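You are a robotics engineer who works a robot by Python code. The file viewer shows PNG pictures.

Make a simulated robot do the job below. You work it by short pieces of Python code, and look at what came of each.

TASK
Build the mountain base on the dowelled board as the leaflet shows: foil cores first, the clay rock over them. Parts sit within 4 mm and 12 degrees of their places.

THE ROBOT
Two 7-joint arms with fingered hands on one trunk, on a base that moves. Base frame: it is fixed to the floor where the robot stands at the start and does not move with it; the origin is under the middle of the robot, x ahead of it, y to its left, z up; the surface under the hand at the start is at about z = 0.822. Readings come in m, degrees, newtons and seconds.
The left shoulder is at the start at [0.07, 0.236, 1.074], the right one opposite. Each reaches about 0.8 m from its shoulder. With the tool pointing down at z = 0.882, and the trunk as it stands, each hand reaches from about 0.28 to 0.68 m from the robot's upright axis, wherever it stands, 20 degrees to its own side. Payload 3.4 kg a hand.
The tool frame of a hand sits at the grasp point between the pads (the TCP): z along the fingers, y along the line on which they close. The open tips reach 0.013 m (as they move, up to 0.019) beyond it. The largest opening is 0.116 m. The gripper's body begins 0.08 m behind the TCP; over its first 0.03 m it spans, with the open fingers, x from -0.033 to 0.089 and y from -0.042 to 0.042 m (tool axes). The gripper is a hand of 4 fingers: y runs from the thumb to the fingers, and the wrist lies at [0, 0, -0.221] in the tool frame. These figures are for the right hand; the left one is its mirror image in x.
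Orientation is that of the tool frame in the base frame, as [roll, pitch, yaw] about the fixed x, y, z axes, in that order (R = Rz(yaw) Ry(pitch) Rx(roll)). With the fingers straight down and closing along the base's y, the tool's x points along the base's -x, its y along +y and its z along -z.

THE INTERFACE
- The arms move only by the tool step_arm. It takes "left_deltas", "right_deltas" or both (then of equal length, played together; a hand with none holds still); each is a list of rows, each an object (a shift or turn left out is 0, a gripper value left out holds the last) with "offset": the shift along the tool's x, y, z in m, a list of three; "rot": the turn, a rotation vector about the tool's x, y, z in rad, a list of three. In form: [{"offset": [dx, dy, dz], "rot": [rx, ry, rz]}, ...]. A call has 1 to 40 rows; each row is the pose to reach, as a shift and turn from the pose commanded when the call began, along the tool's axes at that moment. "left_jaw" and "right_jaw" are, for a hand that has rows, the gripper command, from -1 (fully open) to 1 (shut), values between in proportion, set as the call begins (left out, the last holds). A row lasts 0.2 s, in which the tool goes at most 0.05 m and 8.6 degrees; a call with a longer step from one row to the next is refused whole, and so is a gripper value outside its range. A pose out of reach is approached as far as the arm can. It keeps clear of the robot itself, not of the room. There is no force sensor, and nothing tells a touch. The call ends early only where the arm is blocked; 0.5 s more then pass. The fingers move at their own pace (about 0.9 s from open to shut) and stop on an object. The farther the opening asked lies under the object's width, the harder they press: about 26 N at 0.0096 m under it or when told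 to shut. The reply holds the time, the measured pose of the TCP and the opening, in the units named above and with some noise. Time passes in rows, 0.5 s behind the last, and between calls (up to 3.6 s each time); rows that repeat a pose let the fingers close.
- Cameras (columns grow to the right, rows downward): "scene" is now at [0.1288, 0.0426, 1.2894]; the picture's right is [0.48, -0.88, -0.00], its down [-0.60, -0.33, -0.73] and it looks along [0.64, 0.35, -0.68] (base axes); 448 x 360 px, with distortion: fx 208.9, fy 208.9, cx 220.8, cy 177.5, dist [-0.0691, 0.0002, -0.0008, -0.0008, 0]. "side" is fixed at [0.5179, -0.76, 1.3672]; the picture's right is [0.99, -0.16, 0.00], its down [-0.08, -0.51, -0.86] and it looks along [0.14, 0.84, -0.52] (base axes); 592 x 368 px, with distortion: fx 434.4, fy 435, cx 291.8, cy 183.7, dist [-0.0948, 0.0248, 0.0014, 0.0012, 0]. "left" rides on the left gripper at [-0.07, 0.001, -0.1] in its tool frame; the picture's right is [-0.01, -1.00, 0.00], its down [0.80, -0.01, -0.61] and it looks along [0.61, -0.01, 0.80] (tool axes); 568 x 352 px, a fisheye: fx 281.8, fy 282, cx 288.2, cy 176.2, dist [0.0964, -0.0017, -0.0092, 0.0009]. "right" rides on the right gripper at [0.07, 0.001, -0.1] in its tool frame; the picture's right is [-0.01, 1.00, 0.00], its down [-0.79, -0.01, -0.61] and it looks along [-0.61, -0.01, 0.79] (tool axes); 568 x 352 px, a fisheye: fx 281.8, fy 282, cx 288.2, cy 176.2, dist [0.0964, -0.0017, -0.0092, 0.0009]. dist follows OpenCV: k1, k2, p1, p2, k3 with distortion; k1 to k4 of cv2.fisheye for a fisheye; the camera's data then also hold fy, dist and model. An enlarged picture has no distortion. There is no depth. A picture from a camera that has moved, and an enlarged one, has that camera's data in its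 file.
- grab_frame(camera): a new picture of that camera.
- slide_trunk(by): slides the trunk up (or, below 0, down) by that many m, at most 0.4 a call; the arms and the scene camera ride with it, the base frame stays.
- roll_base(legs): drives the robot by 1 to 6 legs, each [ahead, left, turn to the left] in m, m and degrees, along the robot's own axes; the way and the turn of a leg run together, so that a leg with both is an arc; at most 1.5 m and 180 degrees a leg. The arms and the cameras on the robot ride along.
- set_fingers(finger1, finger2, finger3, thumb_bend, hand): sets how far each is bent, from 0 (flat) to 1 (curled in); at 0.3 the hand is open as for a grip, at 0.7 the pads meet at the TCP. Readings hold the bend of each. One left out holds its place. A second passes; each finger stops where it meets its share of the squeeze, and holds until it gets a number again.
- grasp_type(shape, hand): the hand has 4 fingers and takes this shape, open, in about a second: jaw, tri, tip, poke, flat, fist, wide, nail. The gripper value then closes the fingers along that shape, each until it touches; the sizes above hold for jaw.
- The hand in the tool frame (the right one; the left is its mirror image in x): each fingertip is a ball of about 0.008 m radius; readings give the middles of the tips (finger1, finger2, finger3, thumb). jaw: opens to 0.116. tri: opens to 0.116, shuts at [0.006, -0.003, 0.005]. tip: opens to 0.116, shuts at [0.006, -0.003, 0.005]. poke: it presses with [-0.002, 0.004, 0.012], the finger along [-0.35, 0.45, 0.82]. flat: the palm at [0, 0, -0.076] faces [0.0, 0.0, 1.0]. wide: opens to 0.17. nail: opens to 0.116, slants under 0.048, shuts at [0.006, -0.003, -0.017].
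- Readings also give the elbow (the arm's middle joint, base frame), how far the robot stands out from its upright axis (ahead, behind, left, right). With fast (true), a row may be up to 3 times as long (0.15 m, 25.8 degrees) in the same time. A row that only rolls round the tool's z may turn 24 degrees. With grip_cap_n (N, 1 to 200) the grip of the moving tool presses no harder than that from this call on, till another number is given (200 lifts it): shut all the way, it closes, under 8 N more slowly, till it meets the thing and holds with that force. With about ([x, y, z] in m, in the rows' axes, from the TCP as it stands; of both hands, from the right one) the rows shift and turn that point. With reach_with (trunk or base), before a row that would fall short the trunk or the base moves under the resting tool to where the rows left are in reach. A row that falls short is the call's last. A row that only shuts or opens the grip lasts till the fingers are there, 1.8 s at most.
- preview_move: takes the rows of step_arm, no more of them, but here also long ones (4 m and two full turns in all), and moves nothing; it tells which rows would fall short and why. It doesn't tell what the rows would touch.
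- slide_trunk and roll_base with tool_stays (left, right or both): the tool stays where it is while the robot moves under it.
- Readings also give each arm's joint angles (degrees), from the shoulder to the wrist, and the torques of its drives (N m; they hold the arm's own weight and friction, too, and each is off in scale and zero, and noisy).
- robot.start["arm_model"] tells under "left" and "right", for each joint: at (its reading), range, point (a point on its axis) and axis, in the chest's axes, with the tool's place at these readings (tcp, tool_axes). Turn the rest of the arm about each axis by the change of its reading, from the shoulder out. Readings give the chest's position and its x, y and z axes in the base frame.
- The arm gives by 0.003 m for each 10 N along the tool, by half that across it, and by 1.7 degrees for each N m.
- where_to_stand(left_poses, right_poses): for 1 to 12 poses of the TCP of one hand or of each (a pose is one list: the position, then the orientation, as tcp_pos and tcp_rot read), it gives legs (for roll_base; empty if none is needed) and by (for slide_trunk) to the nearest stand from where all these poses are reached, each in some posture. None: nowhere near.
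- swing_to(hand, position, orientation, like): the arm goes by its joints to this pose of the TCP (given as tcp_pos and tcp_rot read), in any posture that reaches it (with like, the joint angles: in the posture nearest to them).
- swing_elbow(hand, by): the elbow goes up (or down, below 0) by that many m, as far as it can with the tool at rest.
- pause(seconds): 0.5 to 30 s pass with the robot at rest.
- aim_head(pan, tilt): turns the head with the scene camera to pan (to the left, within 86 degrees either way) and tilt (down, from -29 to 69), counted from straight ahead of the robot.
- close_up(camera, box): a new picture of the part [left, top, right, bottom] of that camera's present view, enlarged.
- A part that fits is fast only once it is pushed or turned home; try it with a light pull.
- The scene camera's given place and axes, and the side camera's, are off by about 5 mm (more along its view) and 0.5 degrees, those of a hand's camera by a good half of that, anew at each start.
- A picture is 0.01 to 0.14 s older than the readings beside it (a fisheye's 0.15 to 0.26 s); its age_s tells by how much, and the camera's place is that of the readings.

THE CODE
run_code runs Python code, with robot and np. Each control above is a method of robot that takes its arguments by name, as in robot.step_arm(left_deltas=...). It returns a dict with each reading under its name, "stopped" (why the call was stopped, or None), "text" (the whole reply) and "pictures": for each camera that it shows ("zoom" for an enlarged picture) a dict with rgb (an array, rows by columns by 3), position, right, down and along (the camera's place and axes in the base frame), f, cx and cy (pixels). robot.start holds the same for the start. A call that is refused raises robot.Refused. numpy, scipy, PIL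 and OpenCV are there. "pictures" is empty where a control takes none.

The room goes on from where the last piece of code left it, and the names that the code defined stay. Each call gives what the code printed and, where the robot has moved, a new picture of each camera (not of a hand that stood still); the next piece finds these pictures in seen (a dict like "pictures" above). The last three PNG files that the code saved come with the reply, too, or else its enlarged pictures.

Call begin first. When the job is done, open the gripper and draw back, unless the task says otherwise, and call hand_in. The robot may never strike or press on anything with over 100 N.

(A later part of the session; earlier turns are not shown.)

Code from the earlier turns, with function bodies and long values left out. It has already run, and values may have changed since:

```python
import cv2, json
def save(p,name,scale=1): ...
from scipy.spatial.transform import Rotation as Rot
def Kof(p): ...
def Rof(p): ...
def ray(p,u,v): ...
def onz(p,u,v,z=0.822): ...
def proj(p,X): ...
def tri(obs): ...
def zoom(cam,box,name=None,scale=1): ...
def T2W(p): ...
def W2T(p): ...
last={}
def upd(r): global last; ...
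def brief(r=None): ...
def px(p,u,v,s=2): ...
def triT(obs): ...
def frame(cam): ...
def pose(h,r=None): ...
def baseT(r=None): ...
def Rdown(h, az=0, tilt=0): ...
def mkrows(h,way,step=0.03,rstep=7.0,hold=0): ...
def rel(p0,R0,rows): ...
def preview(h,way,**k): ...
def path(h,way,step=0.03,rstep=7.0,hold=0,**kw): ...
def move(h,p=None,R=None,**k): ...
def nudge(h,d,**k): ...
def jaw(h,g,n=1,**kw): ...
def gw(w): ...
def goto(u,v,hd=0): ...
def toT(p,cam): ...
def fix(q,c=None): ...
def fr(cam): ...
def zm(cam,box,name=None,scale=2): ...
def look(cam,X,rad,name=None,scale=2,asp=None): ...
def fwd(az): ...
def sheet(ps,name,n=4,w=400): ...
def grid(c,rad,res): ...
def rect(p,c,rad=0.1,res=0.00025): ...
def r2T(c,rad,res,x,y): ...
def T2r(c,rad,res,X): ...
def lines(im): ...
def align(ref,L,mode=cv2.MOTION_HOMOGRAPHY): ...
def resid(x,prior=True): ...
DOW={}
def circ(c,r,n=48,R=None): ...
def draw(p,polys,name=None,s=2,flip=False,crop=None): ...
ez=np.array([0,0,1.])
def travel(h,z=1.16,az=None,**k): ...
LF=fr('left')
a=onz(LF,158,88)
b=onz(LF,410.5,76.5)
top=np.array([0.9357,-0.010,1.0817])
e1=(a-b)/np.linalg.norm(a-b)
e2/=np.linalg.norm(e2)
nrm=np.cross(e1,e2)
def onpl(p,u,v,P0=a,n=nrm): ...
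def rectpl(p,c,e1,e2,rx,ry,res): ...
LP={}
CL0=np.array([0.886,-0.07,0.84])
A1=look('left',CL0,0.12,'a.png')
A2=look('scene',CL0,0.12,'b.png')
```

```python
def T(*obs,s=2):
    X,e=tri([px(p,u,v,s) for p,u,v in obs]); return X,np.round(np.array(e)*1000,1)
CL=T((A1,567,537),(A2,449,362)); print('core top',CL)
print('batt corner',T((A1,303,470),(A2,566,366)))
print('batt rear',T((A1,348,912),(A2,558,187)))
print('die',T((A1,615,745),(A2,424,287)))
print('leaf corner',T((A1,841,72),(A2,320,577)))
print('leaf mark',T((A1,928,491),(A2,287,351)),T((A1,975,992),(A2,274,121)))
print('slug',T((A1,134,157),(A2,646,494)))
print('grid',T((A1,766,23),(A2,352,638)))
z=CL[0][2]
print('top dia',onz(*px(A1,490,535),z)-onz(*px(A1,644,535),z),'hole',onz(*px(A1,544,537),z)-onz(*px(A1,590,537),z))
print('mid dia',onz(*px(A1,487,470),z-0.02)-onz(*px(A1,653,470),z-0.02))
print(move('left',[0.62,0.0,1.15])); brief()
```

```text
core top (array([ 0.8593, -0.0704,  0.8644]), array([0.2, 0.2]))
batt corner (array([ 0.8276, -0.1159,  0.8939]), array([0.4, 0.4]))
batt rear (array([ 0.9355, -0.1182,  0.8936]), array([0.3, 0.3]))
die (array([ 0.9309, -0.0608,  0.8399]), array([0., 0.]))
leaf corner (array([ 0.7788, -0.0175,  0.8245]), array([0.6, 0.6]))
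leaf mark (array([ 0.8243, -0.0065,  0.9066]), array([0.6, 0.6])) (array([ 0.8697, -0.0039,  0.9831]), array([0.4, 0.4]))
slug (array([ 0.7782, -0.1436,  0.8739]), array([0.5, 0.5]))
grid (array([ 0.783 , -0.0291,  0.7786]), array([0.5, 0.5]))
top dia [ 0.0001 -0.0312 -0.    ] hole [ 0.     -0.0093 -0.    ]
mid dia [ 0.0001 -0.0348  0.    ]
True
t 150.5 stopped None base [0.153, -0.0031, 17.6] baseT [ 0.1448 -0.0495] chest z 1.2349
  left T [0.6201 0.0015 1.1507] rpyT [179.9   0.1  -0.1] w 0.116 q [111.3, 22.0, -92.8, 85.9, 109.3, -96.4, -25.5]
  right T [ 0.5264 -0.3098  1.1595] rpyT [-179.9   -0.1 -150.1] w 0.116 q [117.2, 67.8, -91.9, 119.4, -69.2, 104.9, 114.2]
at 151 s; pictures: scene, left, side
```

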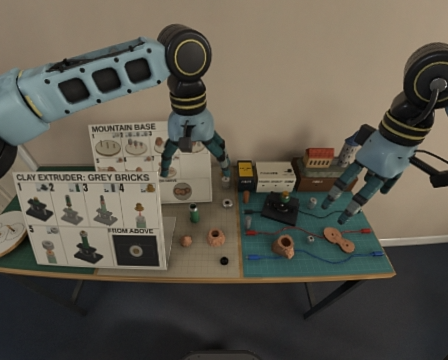

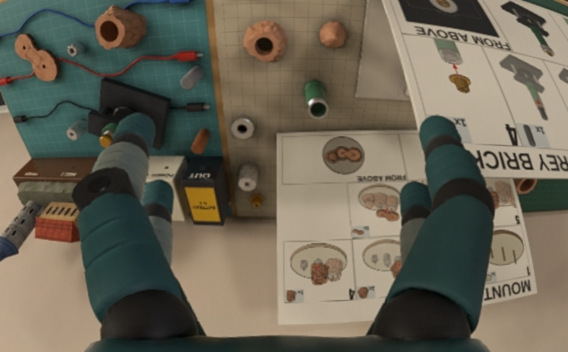

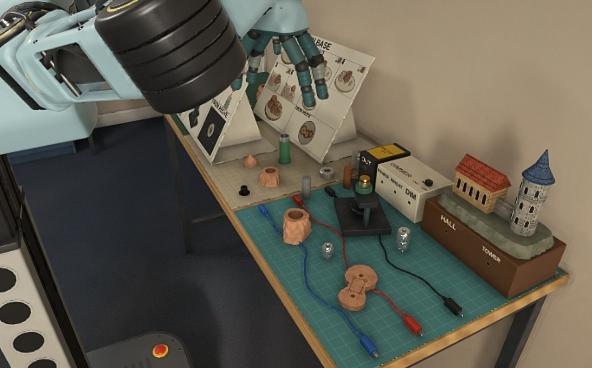

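```python
def park(h,z=1.17):
    b=baseT(); s=1 if h=='left' else -1
    p,R=pose(h); way=[]
    if p[2]<z-0.003: way.append(([p[0],p[1],z],None))
    way.append(([b[0]+0.33,b[1]+s*0.30,z],Rdown(h,0 if h=='left' else 60)))
    return path(h,way)
park('left')
move('right',[0.66,-0.12,1.10],Rdown('right',90),right_jaw=gw(0.055)); upd(robot.pause(seconds=0.5))
upd(robot.aim_head(pan=-8,tilt=25))
p,R=pose('right'); Z=look('scene',p+ez*0.13,0.2)
def tl(h,P): 
    p,R=pose(h); return p+np.atleast_2d(P)@R.T
draw(Z,[tl('right',[[0,0,0],[0,0,-0.3]])]+[tl('right',[[-0.06,0,-z],[0.09,0,-z]]) for z in(0,0.05,0.1,0.15,0.2,0.25)]+[tl('right',[[x_,0,0],[x_,0,-0.3]]) for x_ in(-0.056,0.0455)],'a.png'); brief()
```

```text
t 158.1 stopped None base [0.153, -0.0031, 17.6] baseT [ 0.1448 -0.0495] chest z 1.2364
  left T [0.4731 0.2502 1.1689] rpyT [179.8   0.2  -0.1] w 0.116 q [120.3, 81.3, -88.6, 128.1, 114.1, -111.1, -38.5]
  right T [ 0.6592 -0.1192  1.1001] rpyT [180.    0.2 -90. ] w 0.0547 q [103.0, 22.1, -92.5, 80.0, -78.5, 94.2, 58.0]
at 158 s; pictures: scene, right, left, side, a.png
```

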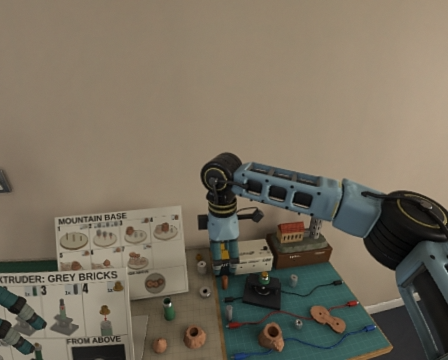

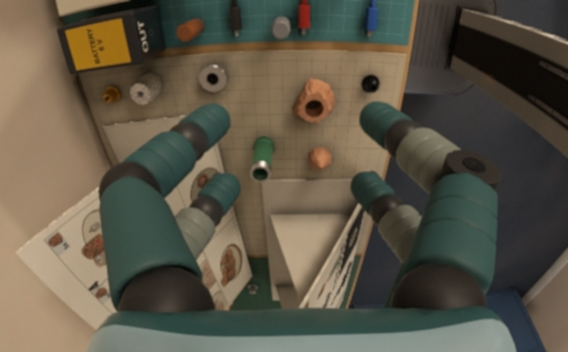

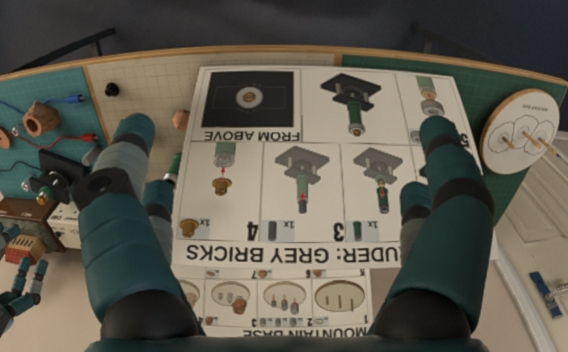

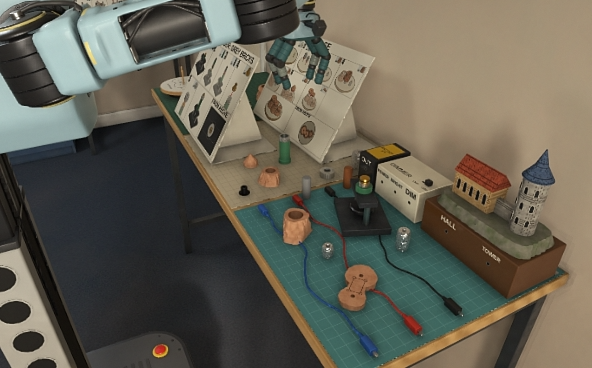

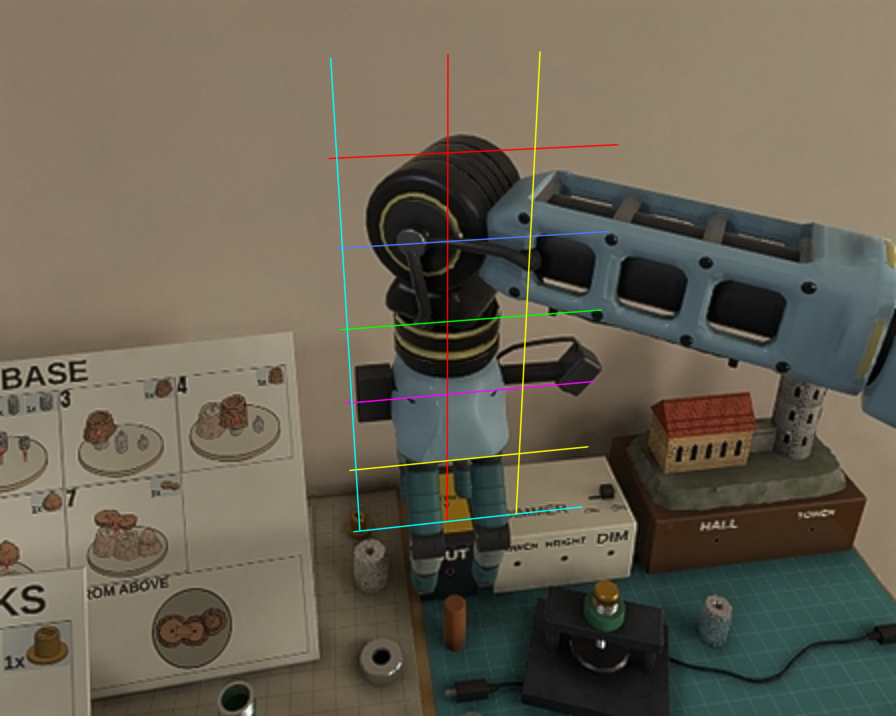

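```python
move('right',[0.62,-0.21,1.14])
goto(0.27,0.07); brief()
RG=Rdown('right',90,4)
way=[([0.80,-0.085,1.10],RG),([0.8593,-0.080,1.02],None),([0.8593,-0.075,0.95],None)]
print(preview('right',way+[([0.8593,-0.0704,0.857],None)]))
```

```text
t 163.0 stopped None base [0.2379, 0.1549, 17.7] baseT [0.2737 0.0752] chest z 1.2352
  left T [0.5994 0.3732 1.1707] rpyT [179.9   0.1  -0.2] w 0.116 q [120.3, 81.2, -88.6, 128.1, 114.1, -111.0, -38.6]
  right T [ 0.7472 -0.0894  1.1398] rpyT [-180.     0.3  -90.1] w 0.0547 q [107.2, 41.3, -89.5, 96.4, -75.7, 99.9, 56.4]
every row is in reach
right fingertips at the last pose, as now bent (base frame): [[0.813, 0.165, 0.851], [0.8, 0.201, 0.853], [0.868, 0.223, 0.853], [0.879, 0.187, 0.851]]
at 163 s; pictures: scene, right, left, side
```

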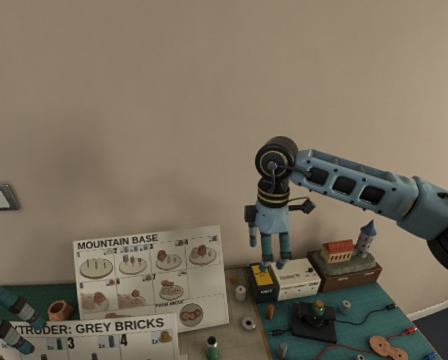

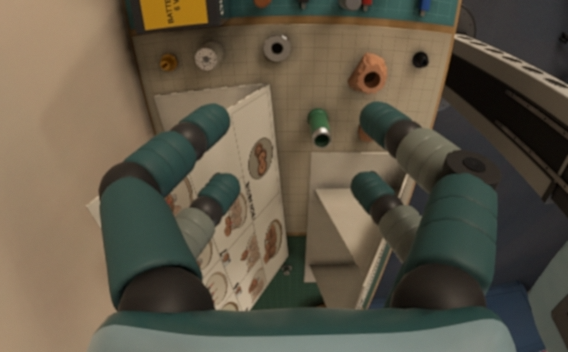

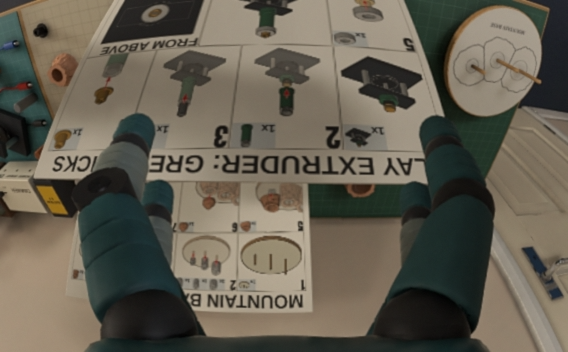

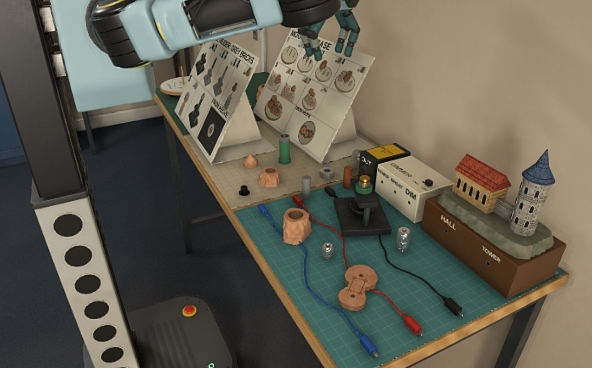

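```python
upd(robot.aim_head(pan=-12,tilt=42))
path('right',way); upd(robot.pause(seconds=1)); brief()
c=CL[0]
A1=look('right',c,0.06); A2=look('scene',c+ez*0.08,0.14)
pl=[circ(c,0.0155),circ(c,0.0046),circ([c[0],c[1],0.822],0.0155)]
draw(A1,pl,'a.png'); draw(A2,pl,'b.png')
```

```text
t 167.7 stopped None base [0.2379, 0.1549, 17.7] baseT [0.2737 0.0752] chest z 1.2368
  left T [0.5997 0.3734 1.1705] rpyT [179.9   0.2  -0.2] w 0.116 q [120.3, 81.3, -88.6, 128.2, 114.1, -111.1, -38.5]
  right T [ 0.8591 -0.0757  0.9503] rpyT [180.    3.8 -90.1] w 0.0547 q [86.2, 24.7, -95.8, 62.6, -86.6, 79.4, 37.4]
at 168 s; pictures: scene, right, side, a.png, b.png
```

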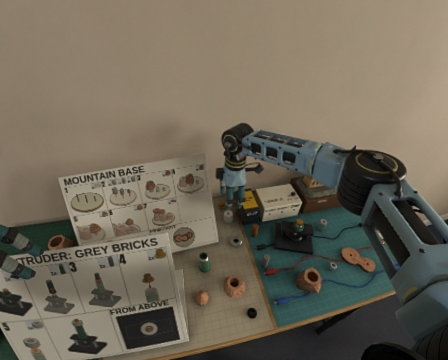

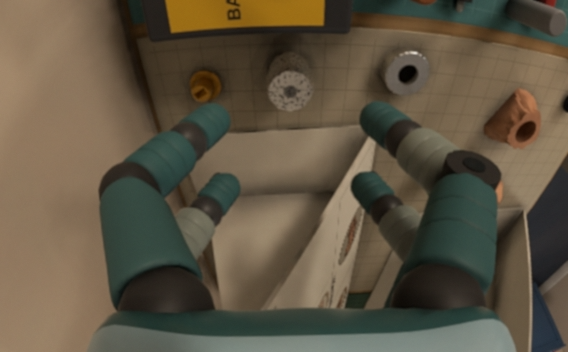

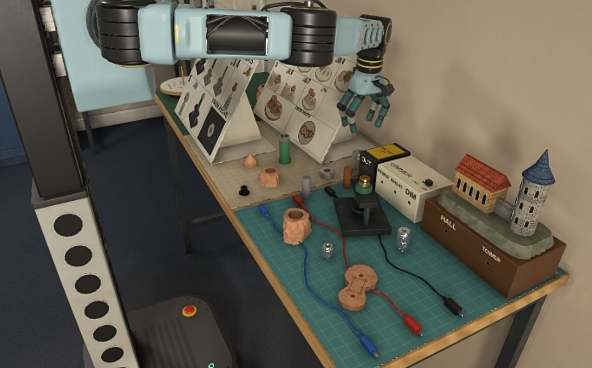

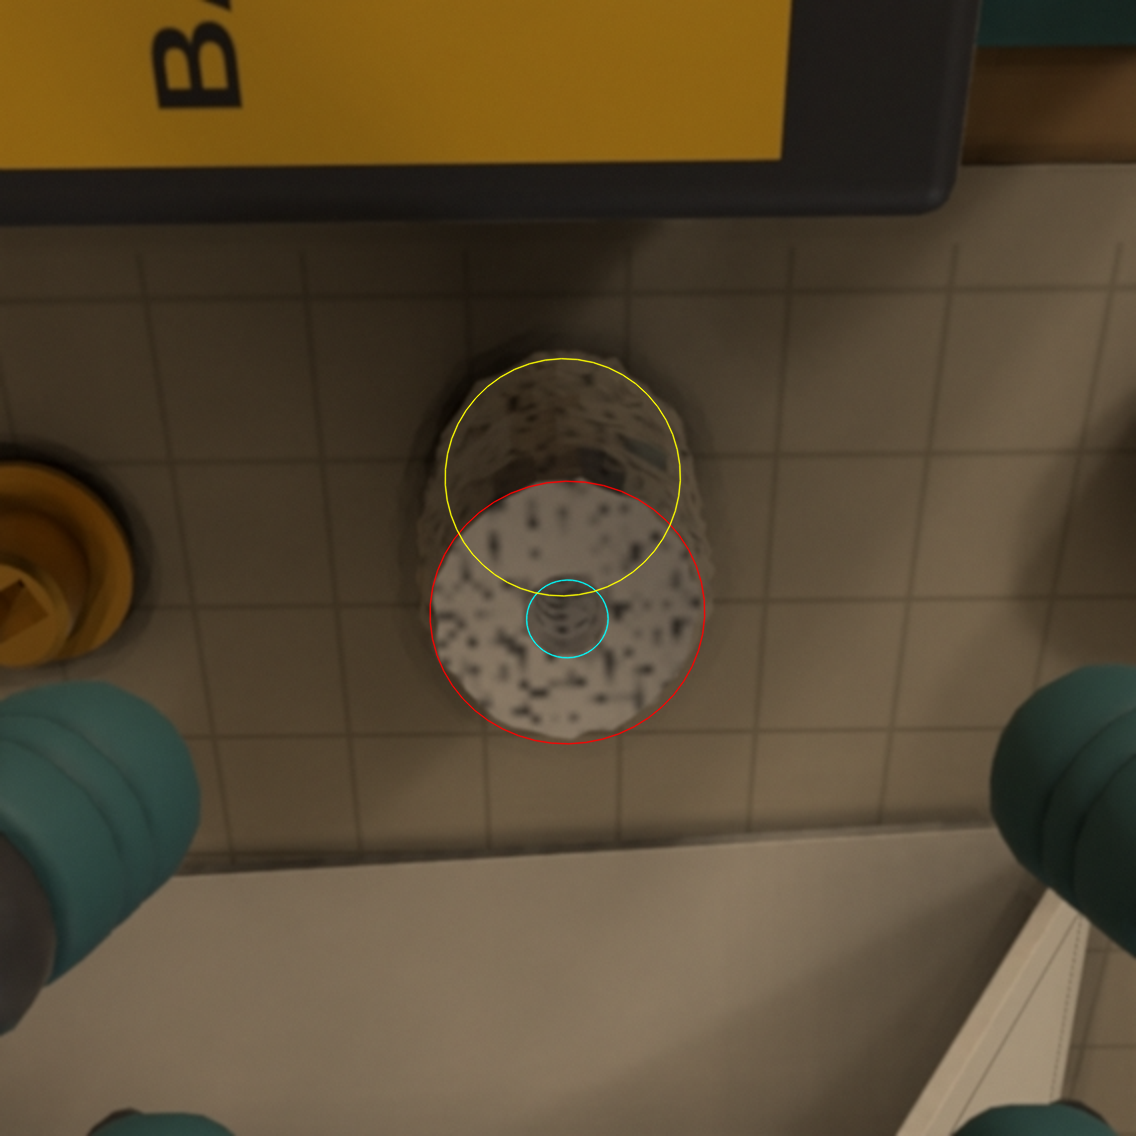

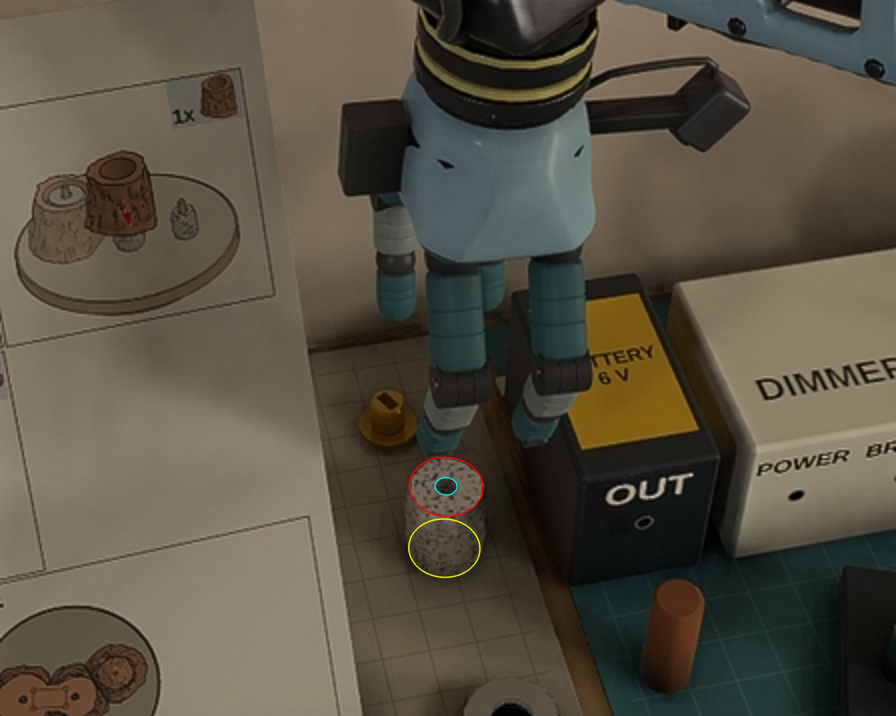

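```python
def fine(h,p,R=None,tol=0.0004,n=3,**k):
    for i in range(n):
        if np.linalg.norm(pose(h)[0]-p)<tol and (R is None or np.degrees(Rot.from_matrix(R.T@pose(h)[1]).magnitude())<0.3): break
        if not move(h,p,R,hold=1,**k): return False
    return True
jaw('right',gw(0.045))
path('right',[([0.8593,-0.0725,0.89],RG)],step=0.015)
pg=np.array([0.8593,-0.071,0.857])
move('right',pg,RG,step=0.008,hold=1); fine('right',pg,RG); brief()
A1=look('right',c,0.05,'a.png'); A2=look('scene',c+ez*0.05,0.1,'b.png')
```

```text
t 173.2 stopped None base [0.2379, 0.1549, 17.7] baseT [0.2737 0.0752] chest z 1.2368
  left T [0.5992 0.3725 1.1699] rpyT [179.9   0.2  -0.2] w 0.116 q [120.3, 81.3, -88.6, 128.2, 114.1, -111.1, -38.5]
  right T [ 0.8589 -0.0693  0.8565] rpyT [-179.8    4.1  -90. ] w 0.045 q [76.7, 19.0, -97.8, 52.3, -89.3, 70.2, 33.3]
at 173 s; pictures: scene, right, side, a.png, b.png
```

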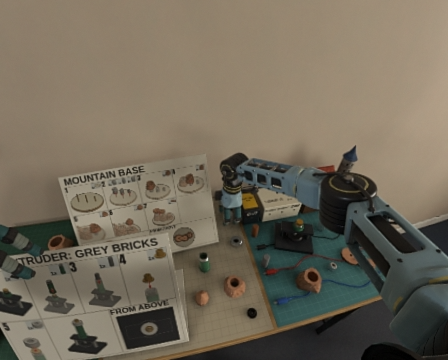

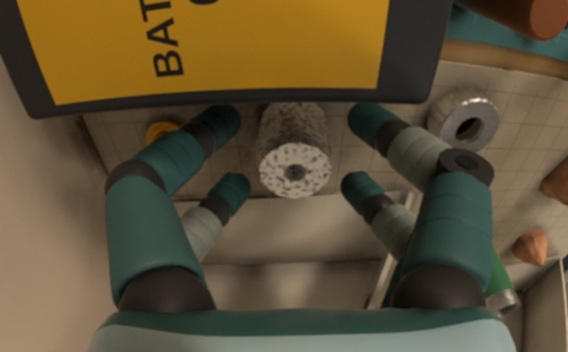

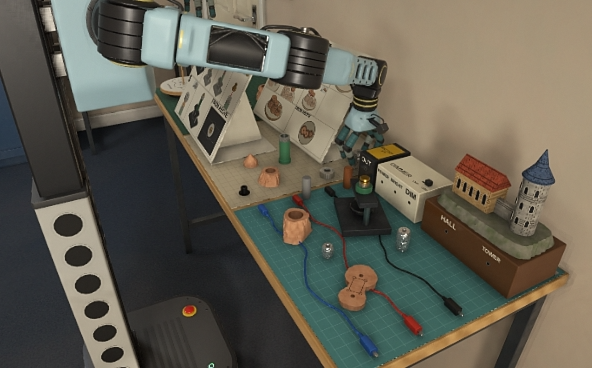

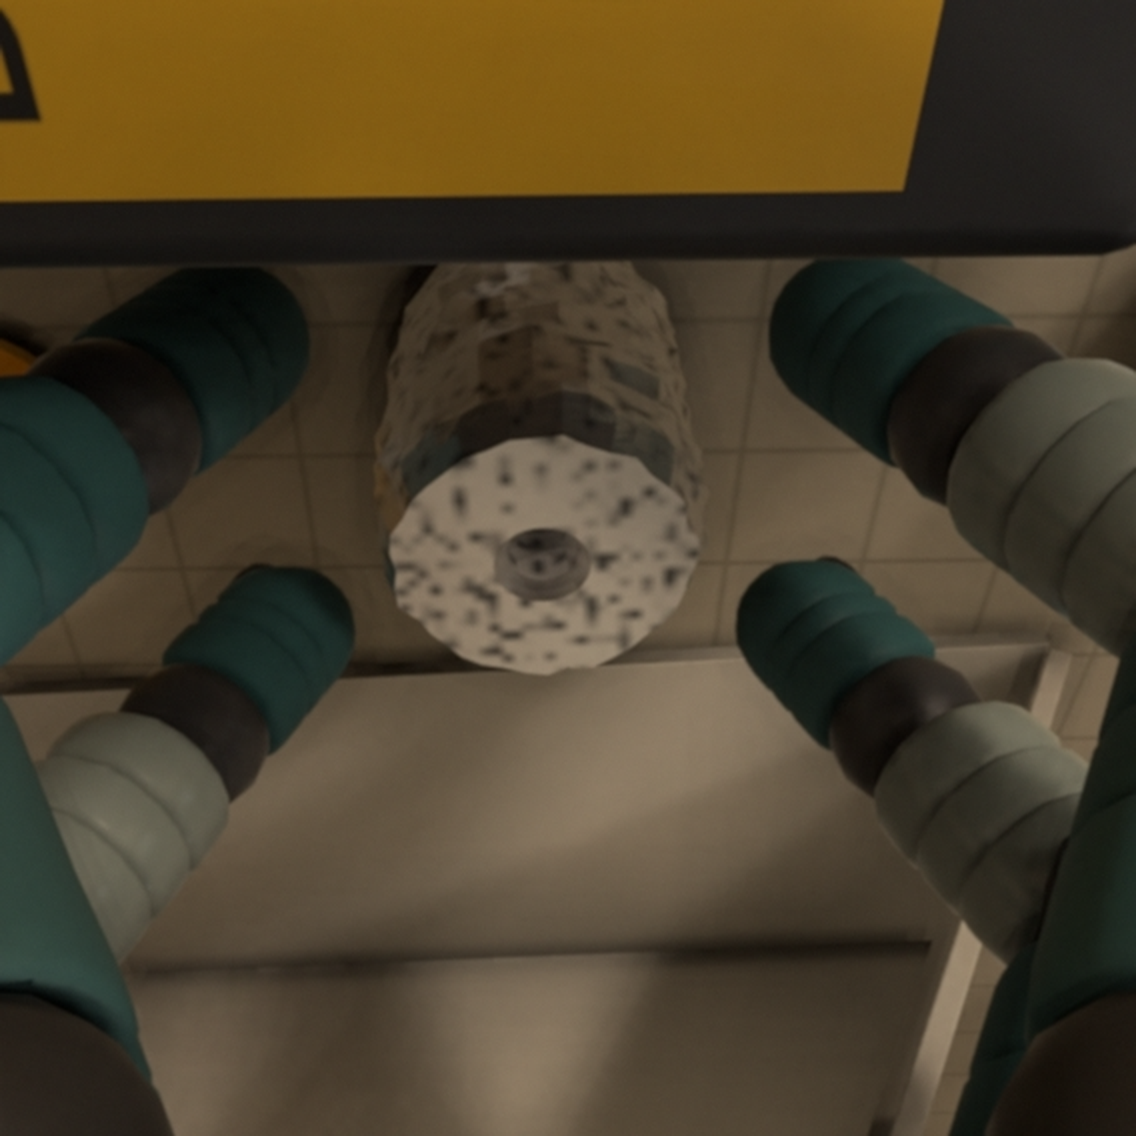

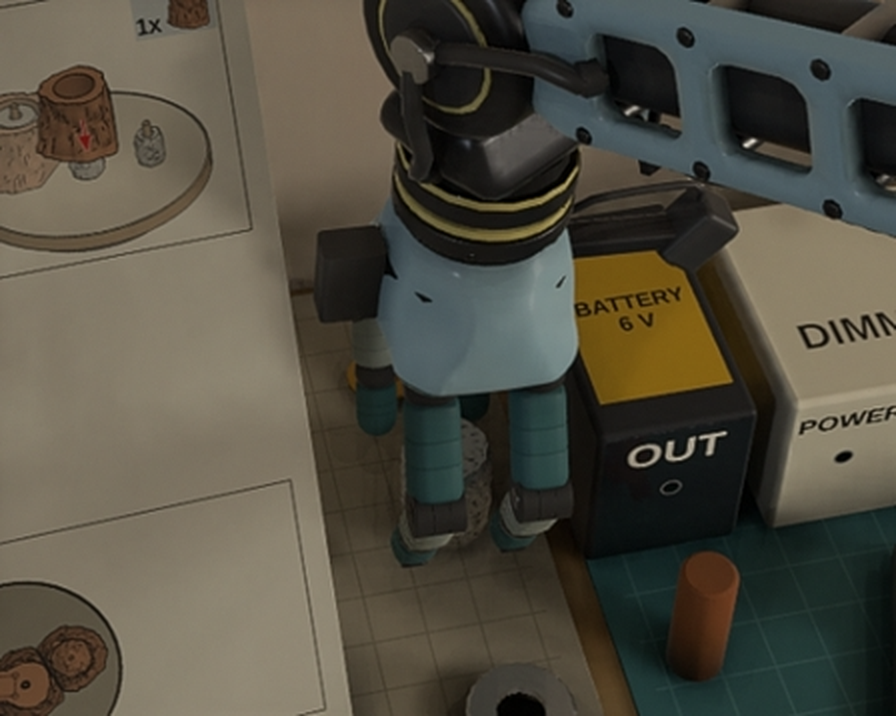

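```python
def dstep(h,d,n=1,hold=1,rot=None,**kw):
    p,R=pose(h); d=np.array(d,float); rv=np.zeros(3) if rot is None else R.T@np.radians(rot)
    rows=[{'offset':[float(x) for x in R.T@d*min(1,(i+1)/n)],'rot':[float(x) for x in rv*min(1,(i+1)/n)]} for i in range(n+hold)]
    r=upd(robot.step_arm(**{h+'_deltas':rows},**kw))
    if r['stopped']: print('!! stopped',r['stopped'])
    return pose(h)[0]-p
upd(robot.pause(seconds=0.5)); print(pose('right')[0])
print(dstep('right',[0.0003,-0.0013,0])); upd(robot.pause(seconds=0.5)); print(pose('right')[0])
r=jaw('right',1,grip_cap_n=10); print(r['text'][:1200])
upd(robot.pause(seconds=0.5)); print(last['right_width'],last['right_fingertips'])
A1=look('right',c,0.05,'a.png')
```

```text
[ 0.8588 -0.0695  0.8566]
[ 0.0025 -0.0024  0.0003]
[ 0.8613 -0.0719  0.8568]
time: 176.5
left_tcp_pos: [0.4575, 0.5368, 1.1699]
left_tcp_rot: [179.9, 0.2, 17.5]
left_width: 0.116
left_shape: jaw
left_bend: [0.3, 0.3, 0.3, 0.3]
left_fingertips: [[-0.0197, 0.0662, 0.0051], [0.0188, 0.0659, 0.0042], [0.0184, -0.0655, 0.0053], [-0.0183, -0.0661, 0.0054]]
left_joint angles: [120.3, 81.3, -88.6, 128.2, 114.1, -111.1, -38.5]
left_joint torques: [6.16, -3.98, 3.55, -1.46, 0.03, 0.01, 0.04]
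left_elbow: [0.2113, 0.6696, 1.2706]
right_tcp_pos: [0.8424, 0.1934, 0.8567]
right_tcp_rot: [-179.8, 4.1, -72.3]
right_width: 0.0165
right_shape: jaw
right_bend: [0.66, 0.67, 0.66, 0.65]
right_fingertips: [[0.0192, 0.0143, 0.0037], [-0.0193, 0.0141, 0.003], [-0.0194, -0.0137, 0.0042], [0.0191, -0.0122, 0.003]]
right_joint angles: [76.8, 19.0, -97.8, 52.1, -89.2, 70.2, 33.1]
right_joint torques: [15.51, 1.08, 4.86, 0.46, 0.07, 0.01, 0.1]
right_elbow: [0.6438, -0.0333, 1.1732]
right joints allow a turn about the tool's z of: [140.0, -200.0]
trunk travel left (down, up): [-0.742, 0.198]
robot x, y, heading: [0.2379, 0.1549, 17.7]
stands out: [0.643, 0.263, 0.568, 0.366]
chest position: [0.2406, 0.1541, 1.2368]
chest axes: [[0.9535, 0.3015, -0.0027], [-0.3015, 0.9535, -0.0008], [0.00
0.0164 [[0.0192, 0.0143, 0.0037], [-0.0193, 0.0141, 0.003], [-0.0194, -0.0137, 0.0042], [0.0191, -0.0122, 0.003]]
at 177 s; pictures: scene, right, side, a.png
```

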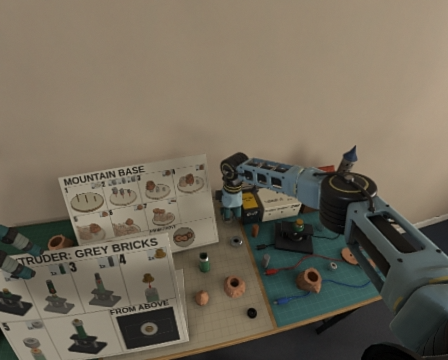

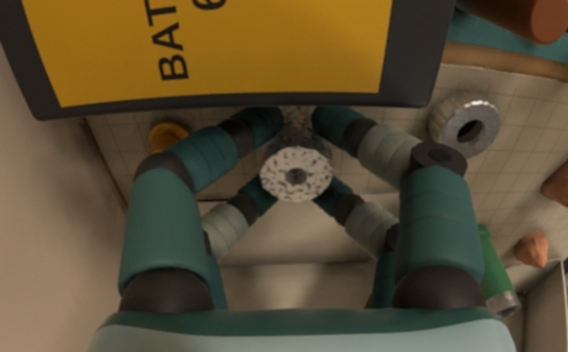

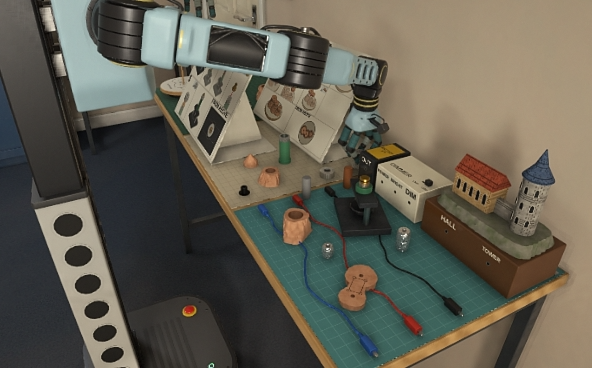

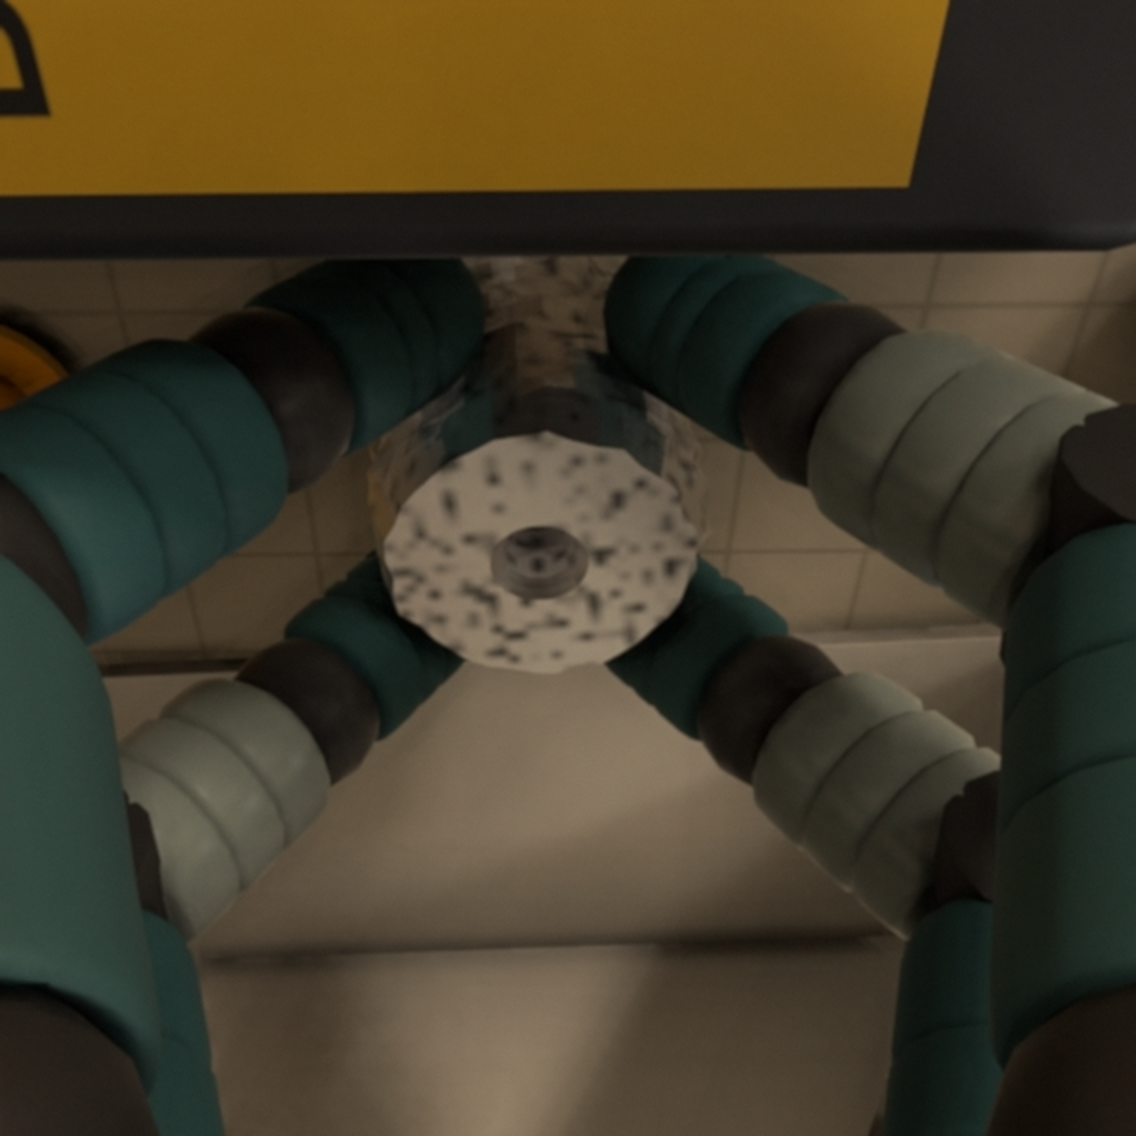

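```python
print(dstep('right',[0,-0.002,0.05],n=6,hold=0))
print(dstep('right',[0,-0.008,0.08],n=4,hold=0))
path('right',[([0.80,-0.10,1.08],None),([0.66,-0.18,1.17],None)],step=0.025); upd(robot.pause(seconds=0.5)); brief()
p,R=pose('right'); A1=look('right',p,0.04,'a.png'); A2=look('scene',[0.86,-0.07,0.84],0.12,'b.png')
```

```text
[ 0.0001 -0.0011  0.0511]
[-0.0016 -0.0094  0.0785]
t 183.9 stopped None base [0.2379, 0.1549, 17.7] baseT [0.2737 0.0752] chest z 1.2338
  left T [0.6003 0.371  1.1689] rpyT [179.9   0.1  -0.2] w 0.116 q [118.5, 80.9, -86.4, 127.7, 114.2, -111.5, -38.4]
  right T [ 0.6613 -0.181   1.1709] rpyT [-179.8    4.1  -90. ] w 0.0161 q [110.8, 67.0, -83.3, 115.9, -68.3, 105.7, 53.2]
at 184 s; pictures: scene, right, side, a.png, b.png
```

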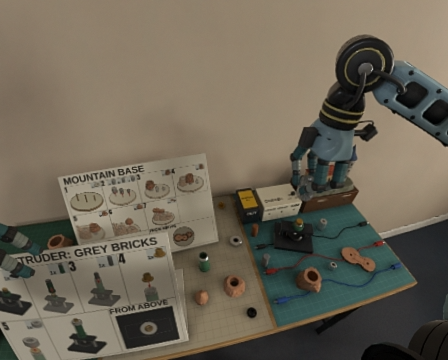

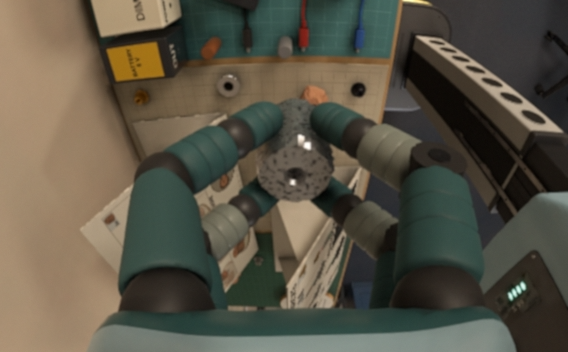

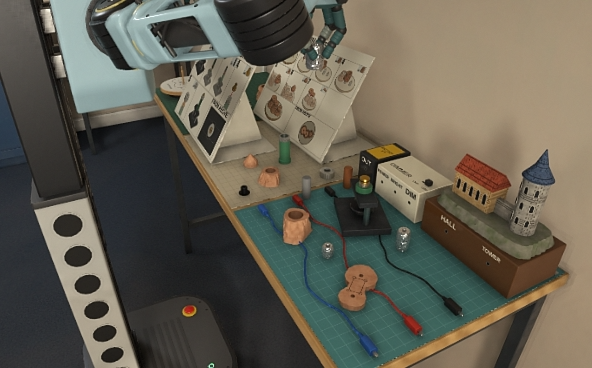

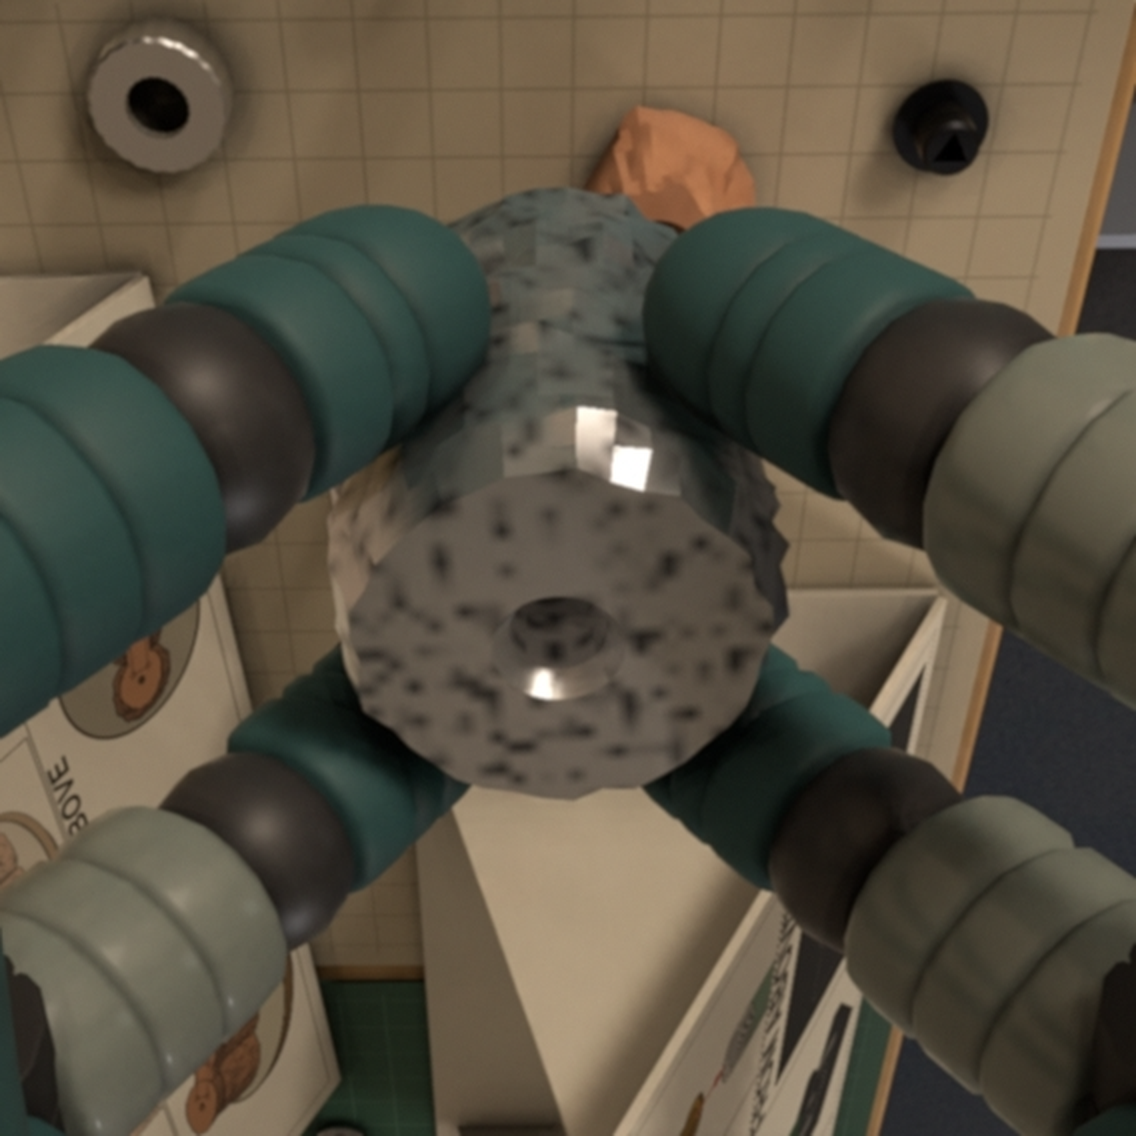

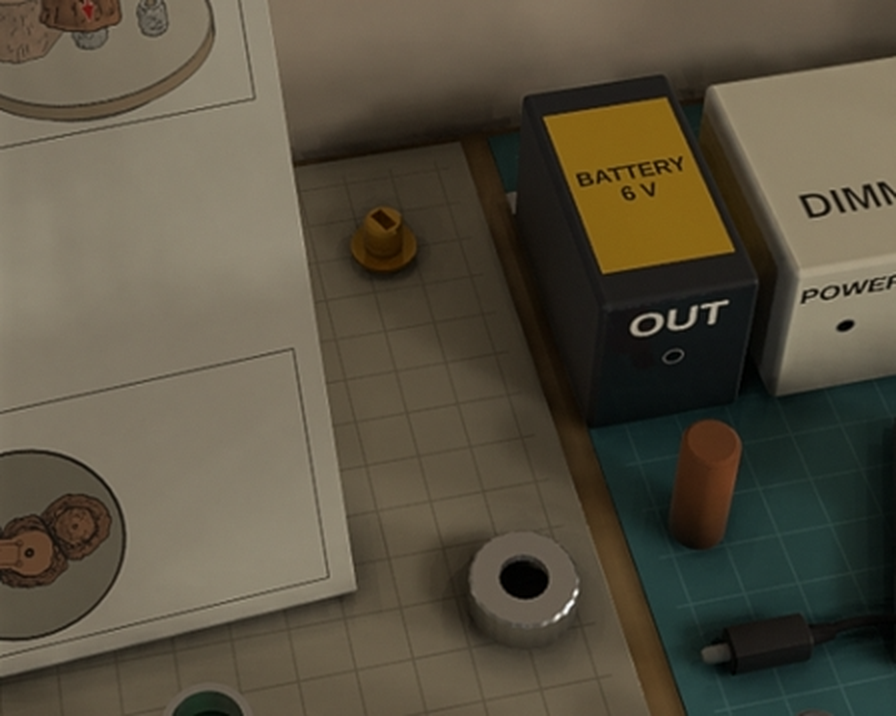

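```python
def drive(u,v,umid=0.12):
    b=baseT(); a=np.radians(b[2]); pts=[]
    if b[0]>umid+0.02 and abs(v-b[1])>0.3: pts.append([umid,b[1]])
    if u>umid+0.02 and abs(v-b[1])>0.3: pts.append([umid,v])
    pts.append([u,v]); legs=[]; cur=b[:2]
    for q in pts:
        d=np.array(q)-cur; cur=np.array(q)
        legs.append([float(d[0]*np.cos(a)+d[1]*np.sin(a)),float(-d[0]*np.sin(a)+d[1]*np.cos(a)),0.])
    if abs(b[2])>1.2: legs.append([0,0,float(-b[2])])
    r=upd(robot.roll_base(legs=legs))
    if r['stopped']: print('!! base stopped',r['stopped'])
    upd(robot.pause(seconds=1)); brief()
drive(0.12,0.76)
upd(robot.aim_head(pan=0,tilt=50))
def camat(h,cam,az,tilt):
    R=Rdown(h,az,tilt); off=np.array([-0.07 if h=='left' else 0.07,0,-0.1]); return np.array(cam)-R@off,R
pL,RL=camat('left',[0.615,1.02,0.96],-90,38)
print(pL,preview('left',[([0.55,1.02,1.1],Rdown('left',-60)),(pL,RL)]))
pL2,RL2=camat('left',[0.37,0.80,0.96],-10,38)
print(pL2,preview('left',[(pL2,RL2)]))
```

```text
t 190.7 stopped None base [-0.1121, 0.759, 17.2] baseT [0.124  0.7572] chest z 1.2339
  left T [0.4496 1.0542 1.1694] rpyT [179.9   0.2  -0.2] w 0.116 q [118.5, 80.9, -86.4, 127.7, 114.2, -111.5, -38.4]
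  right T [0.5109 0.5019 1.1724] rpyT [-179.8    4.1  -90. ] w 0.0161 q [110.8, 66.9, -83.3, 115.8, -68.2, 105.7, 53.3]
[0.615  0.9033 0.9243] every row is in reach
left fingertips at the last pose, as now bent (base frame): [[0.247, 1.039, 0.909], [0.256, 1.01, 0.932], [0.381, 1.05, 0.933], [0.372, 1.079, 0.909]]
[0.485  0.7797 0.9243] left hand would fall short: row 5, 6, 7, 8, 9, 10, 11, 12, 13 (row 5: joint 4 at its end (1 is at the shoulder); short by 0.019 m and 2.0 degrees; another posture of the arm reaches the last pose; with reach_with the robot looks for a place from which the rows are in reach)
left fingertips at the last pose, as now bent (base frame): [[0.224, 0.823, 0.908], [0.253, 0.827, 0.932], [0.236, 0.958, 0.932], [0.206, 0.954, 0.908]]
at 192 s; pictures: scene, right, left, side
```

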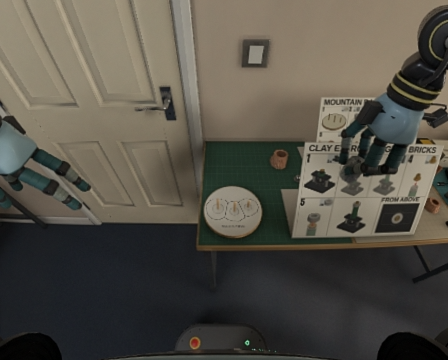

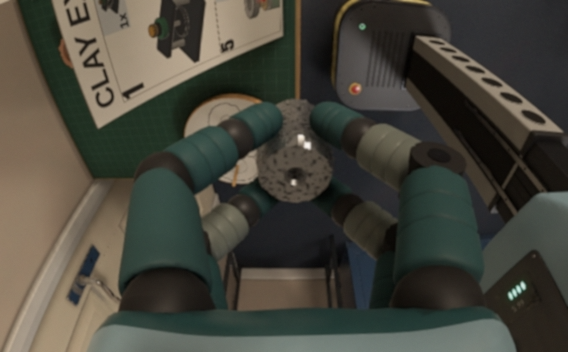

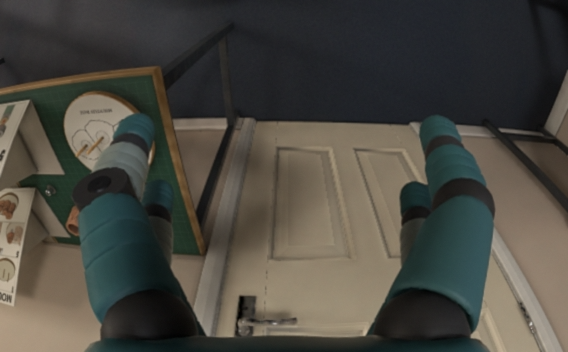

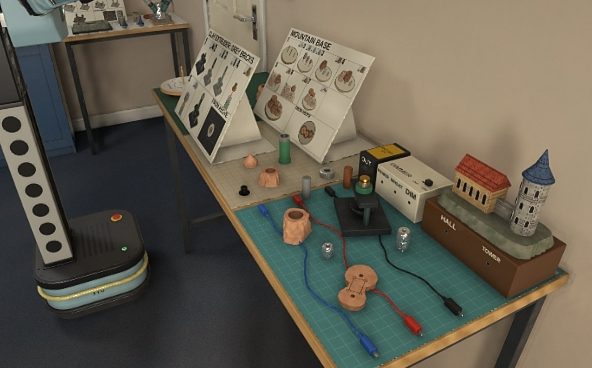

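```python
path('left',[([0.55,1.02,1.1],Rdown('left',-60)),(pL+[0,0.03,0.03],RL),(pL,RL)])
path('right',[([0.56,0.70,1.15],None),([0.6153,0.7613,1.03],RG),([0.6153,0.7613,0.957],None)],step=0.025); upd(robot.pause(seconds=1)); brief()
def vrect(p,c,rx=0.035,z0=-0.03,z1=0.06,res=0.0001,marks=True):
    c=np.array(c,float); d=c-p['position']; d[2]=0; d/=np.linalg.norm(d); e=np.array([d[1],-d[0],0])  # e: to the right as seen upright
    im=rectpl(p,c+ez*(z0+z1)/2,e,ez,rx,(z1-z0)/2,res).copy(); Hh,Ww=im.shape[:2]
    im=np.clip(255*(im/255.)**0.7,0,255).astype(np.uint8)
    if marks:
        for k in range(-int(rx*1000)//5*5,int(rx*1000)+1,5):
            xk=int(round((k/1000+rx)/res))
            for yk in range(0,Hh,int(0.005/res)): cv2.circle(im,(xk,yk+int(round((z1%0.005)/res))%int(0.005/res)),2 if k==0 else 1,(255,0,0) if k==0 else (0,255,255),-1)
        y0=int(round(z1/res)); cv2.line(im,(0,y0),(20,y0),(255,0,0),1); cv2.line(im,(Ww-20,y0),(Ww,y0),(255,0,0),1)
    return im,e
def check(c,rad=0.06,cams=('left','scene'),name='a.png',**k):
    ims=[];ps=[]
    for cam in cams:
        p=look(cam,np.array(c)+ez*0.015,rad); im,e=vrect(p,c,**k); ims.append(im); ps.append(p)
        d=np.array(c)-p['position']; print(cam,'right dir',e,'elev',np.degrees(np.arctan2(-d[2],np.hypot(d[0],d[1]))).round(1))
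    save(np.hstack(ims),name); return ps
tipL=DOW['L']+ez*0.055
ps=check(tipL); save(ps[1],'b.png',2)
```

```text
t 202.2 stopped None base [-0.1121, 0.759, 17.2] baseT [0.124  0.7572] chest z 1.242
  left T [0.617  0.9025 0.9243] rpyT [-179.8  -38.   -90.3] w 0.116 q [71.9, 54.5, -90.5, 90.8, 115.1, -55.1, -158.1]
  right T [0.6156 0.7642 0.9564] rpyT [-180.     4.   -90.1] w 0.0161 q [88.1, 12.7, -98.7, 78.7, -88.5, 77.0, 65.7]
left right dir [-0.9999  0.011   0.    ] elev 10.0
scene right dir [ 0.0288 -0.9996  0.    ] elev 56.1
at 202 s; pictures: scene, right, left, side, a.png, b.png
```

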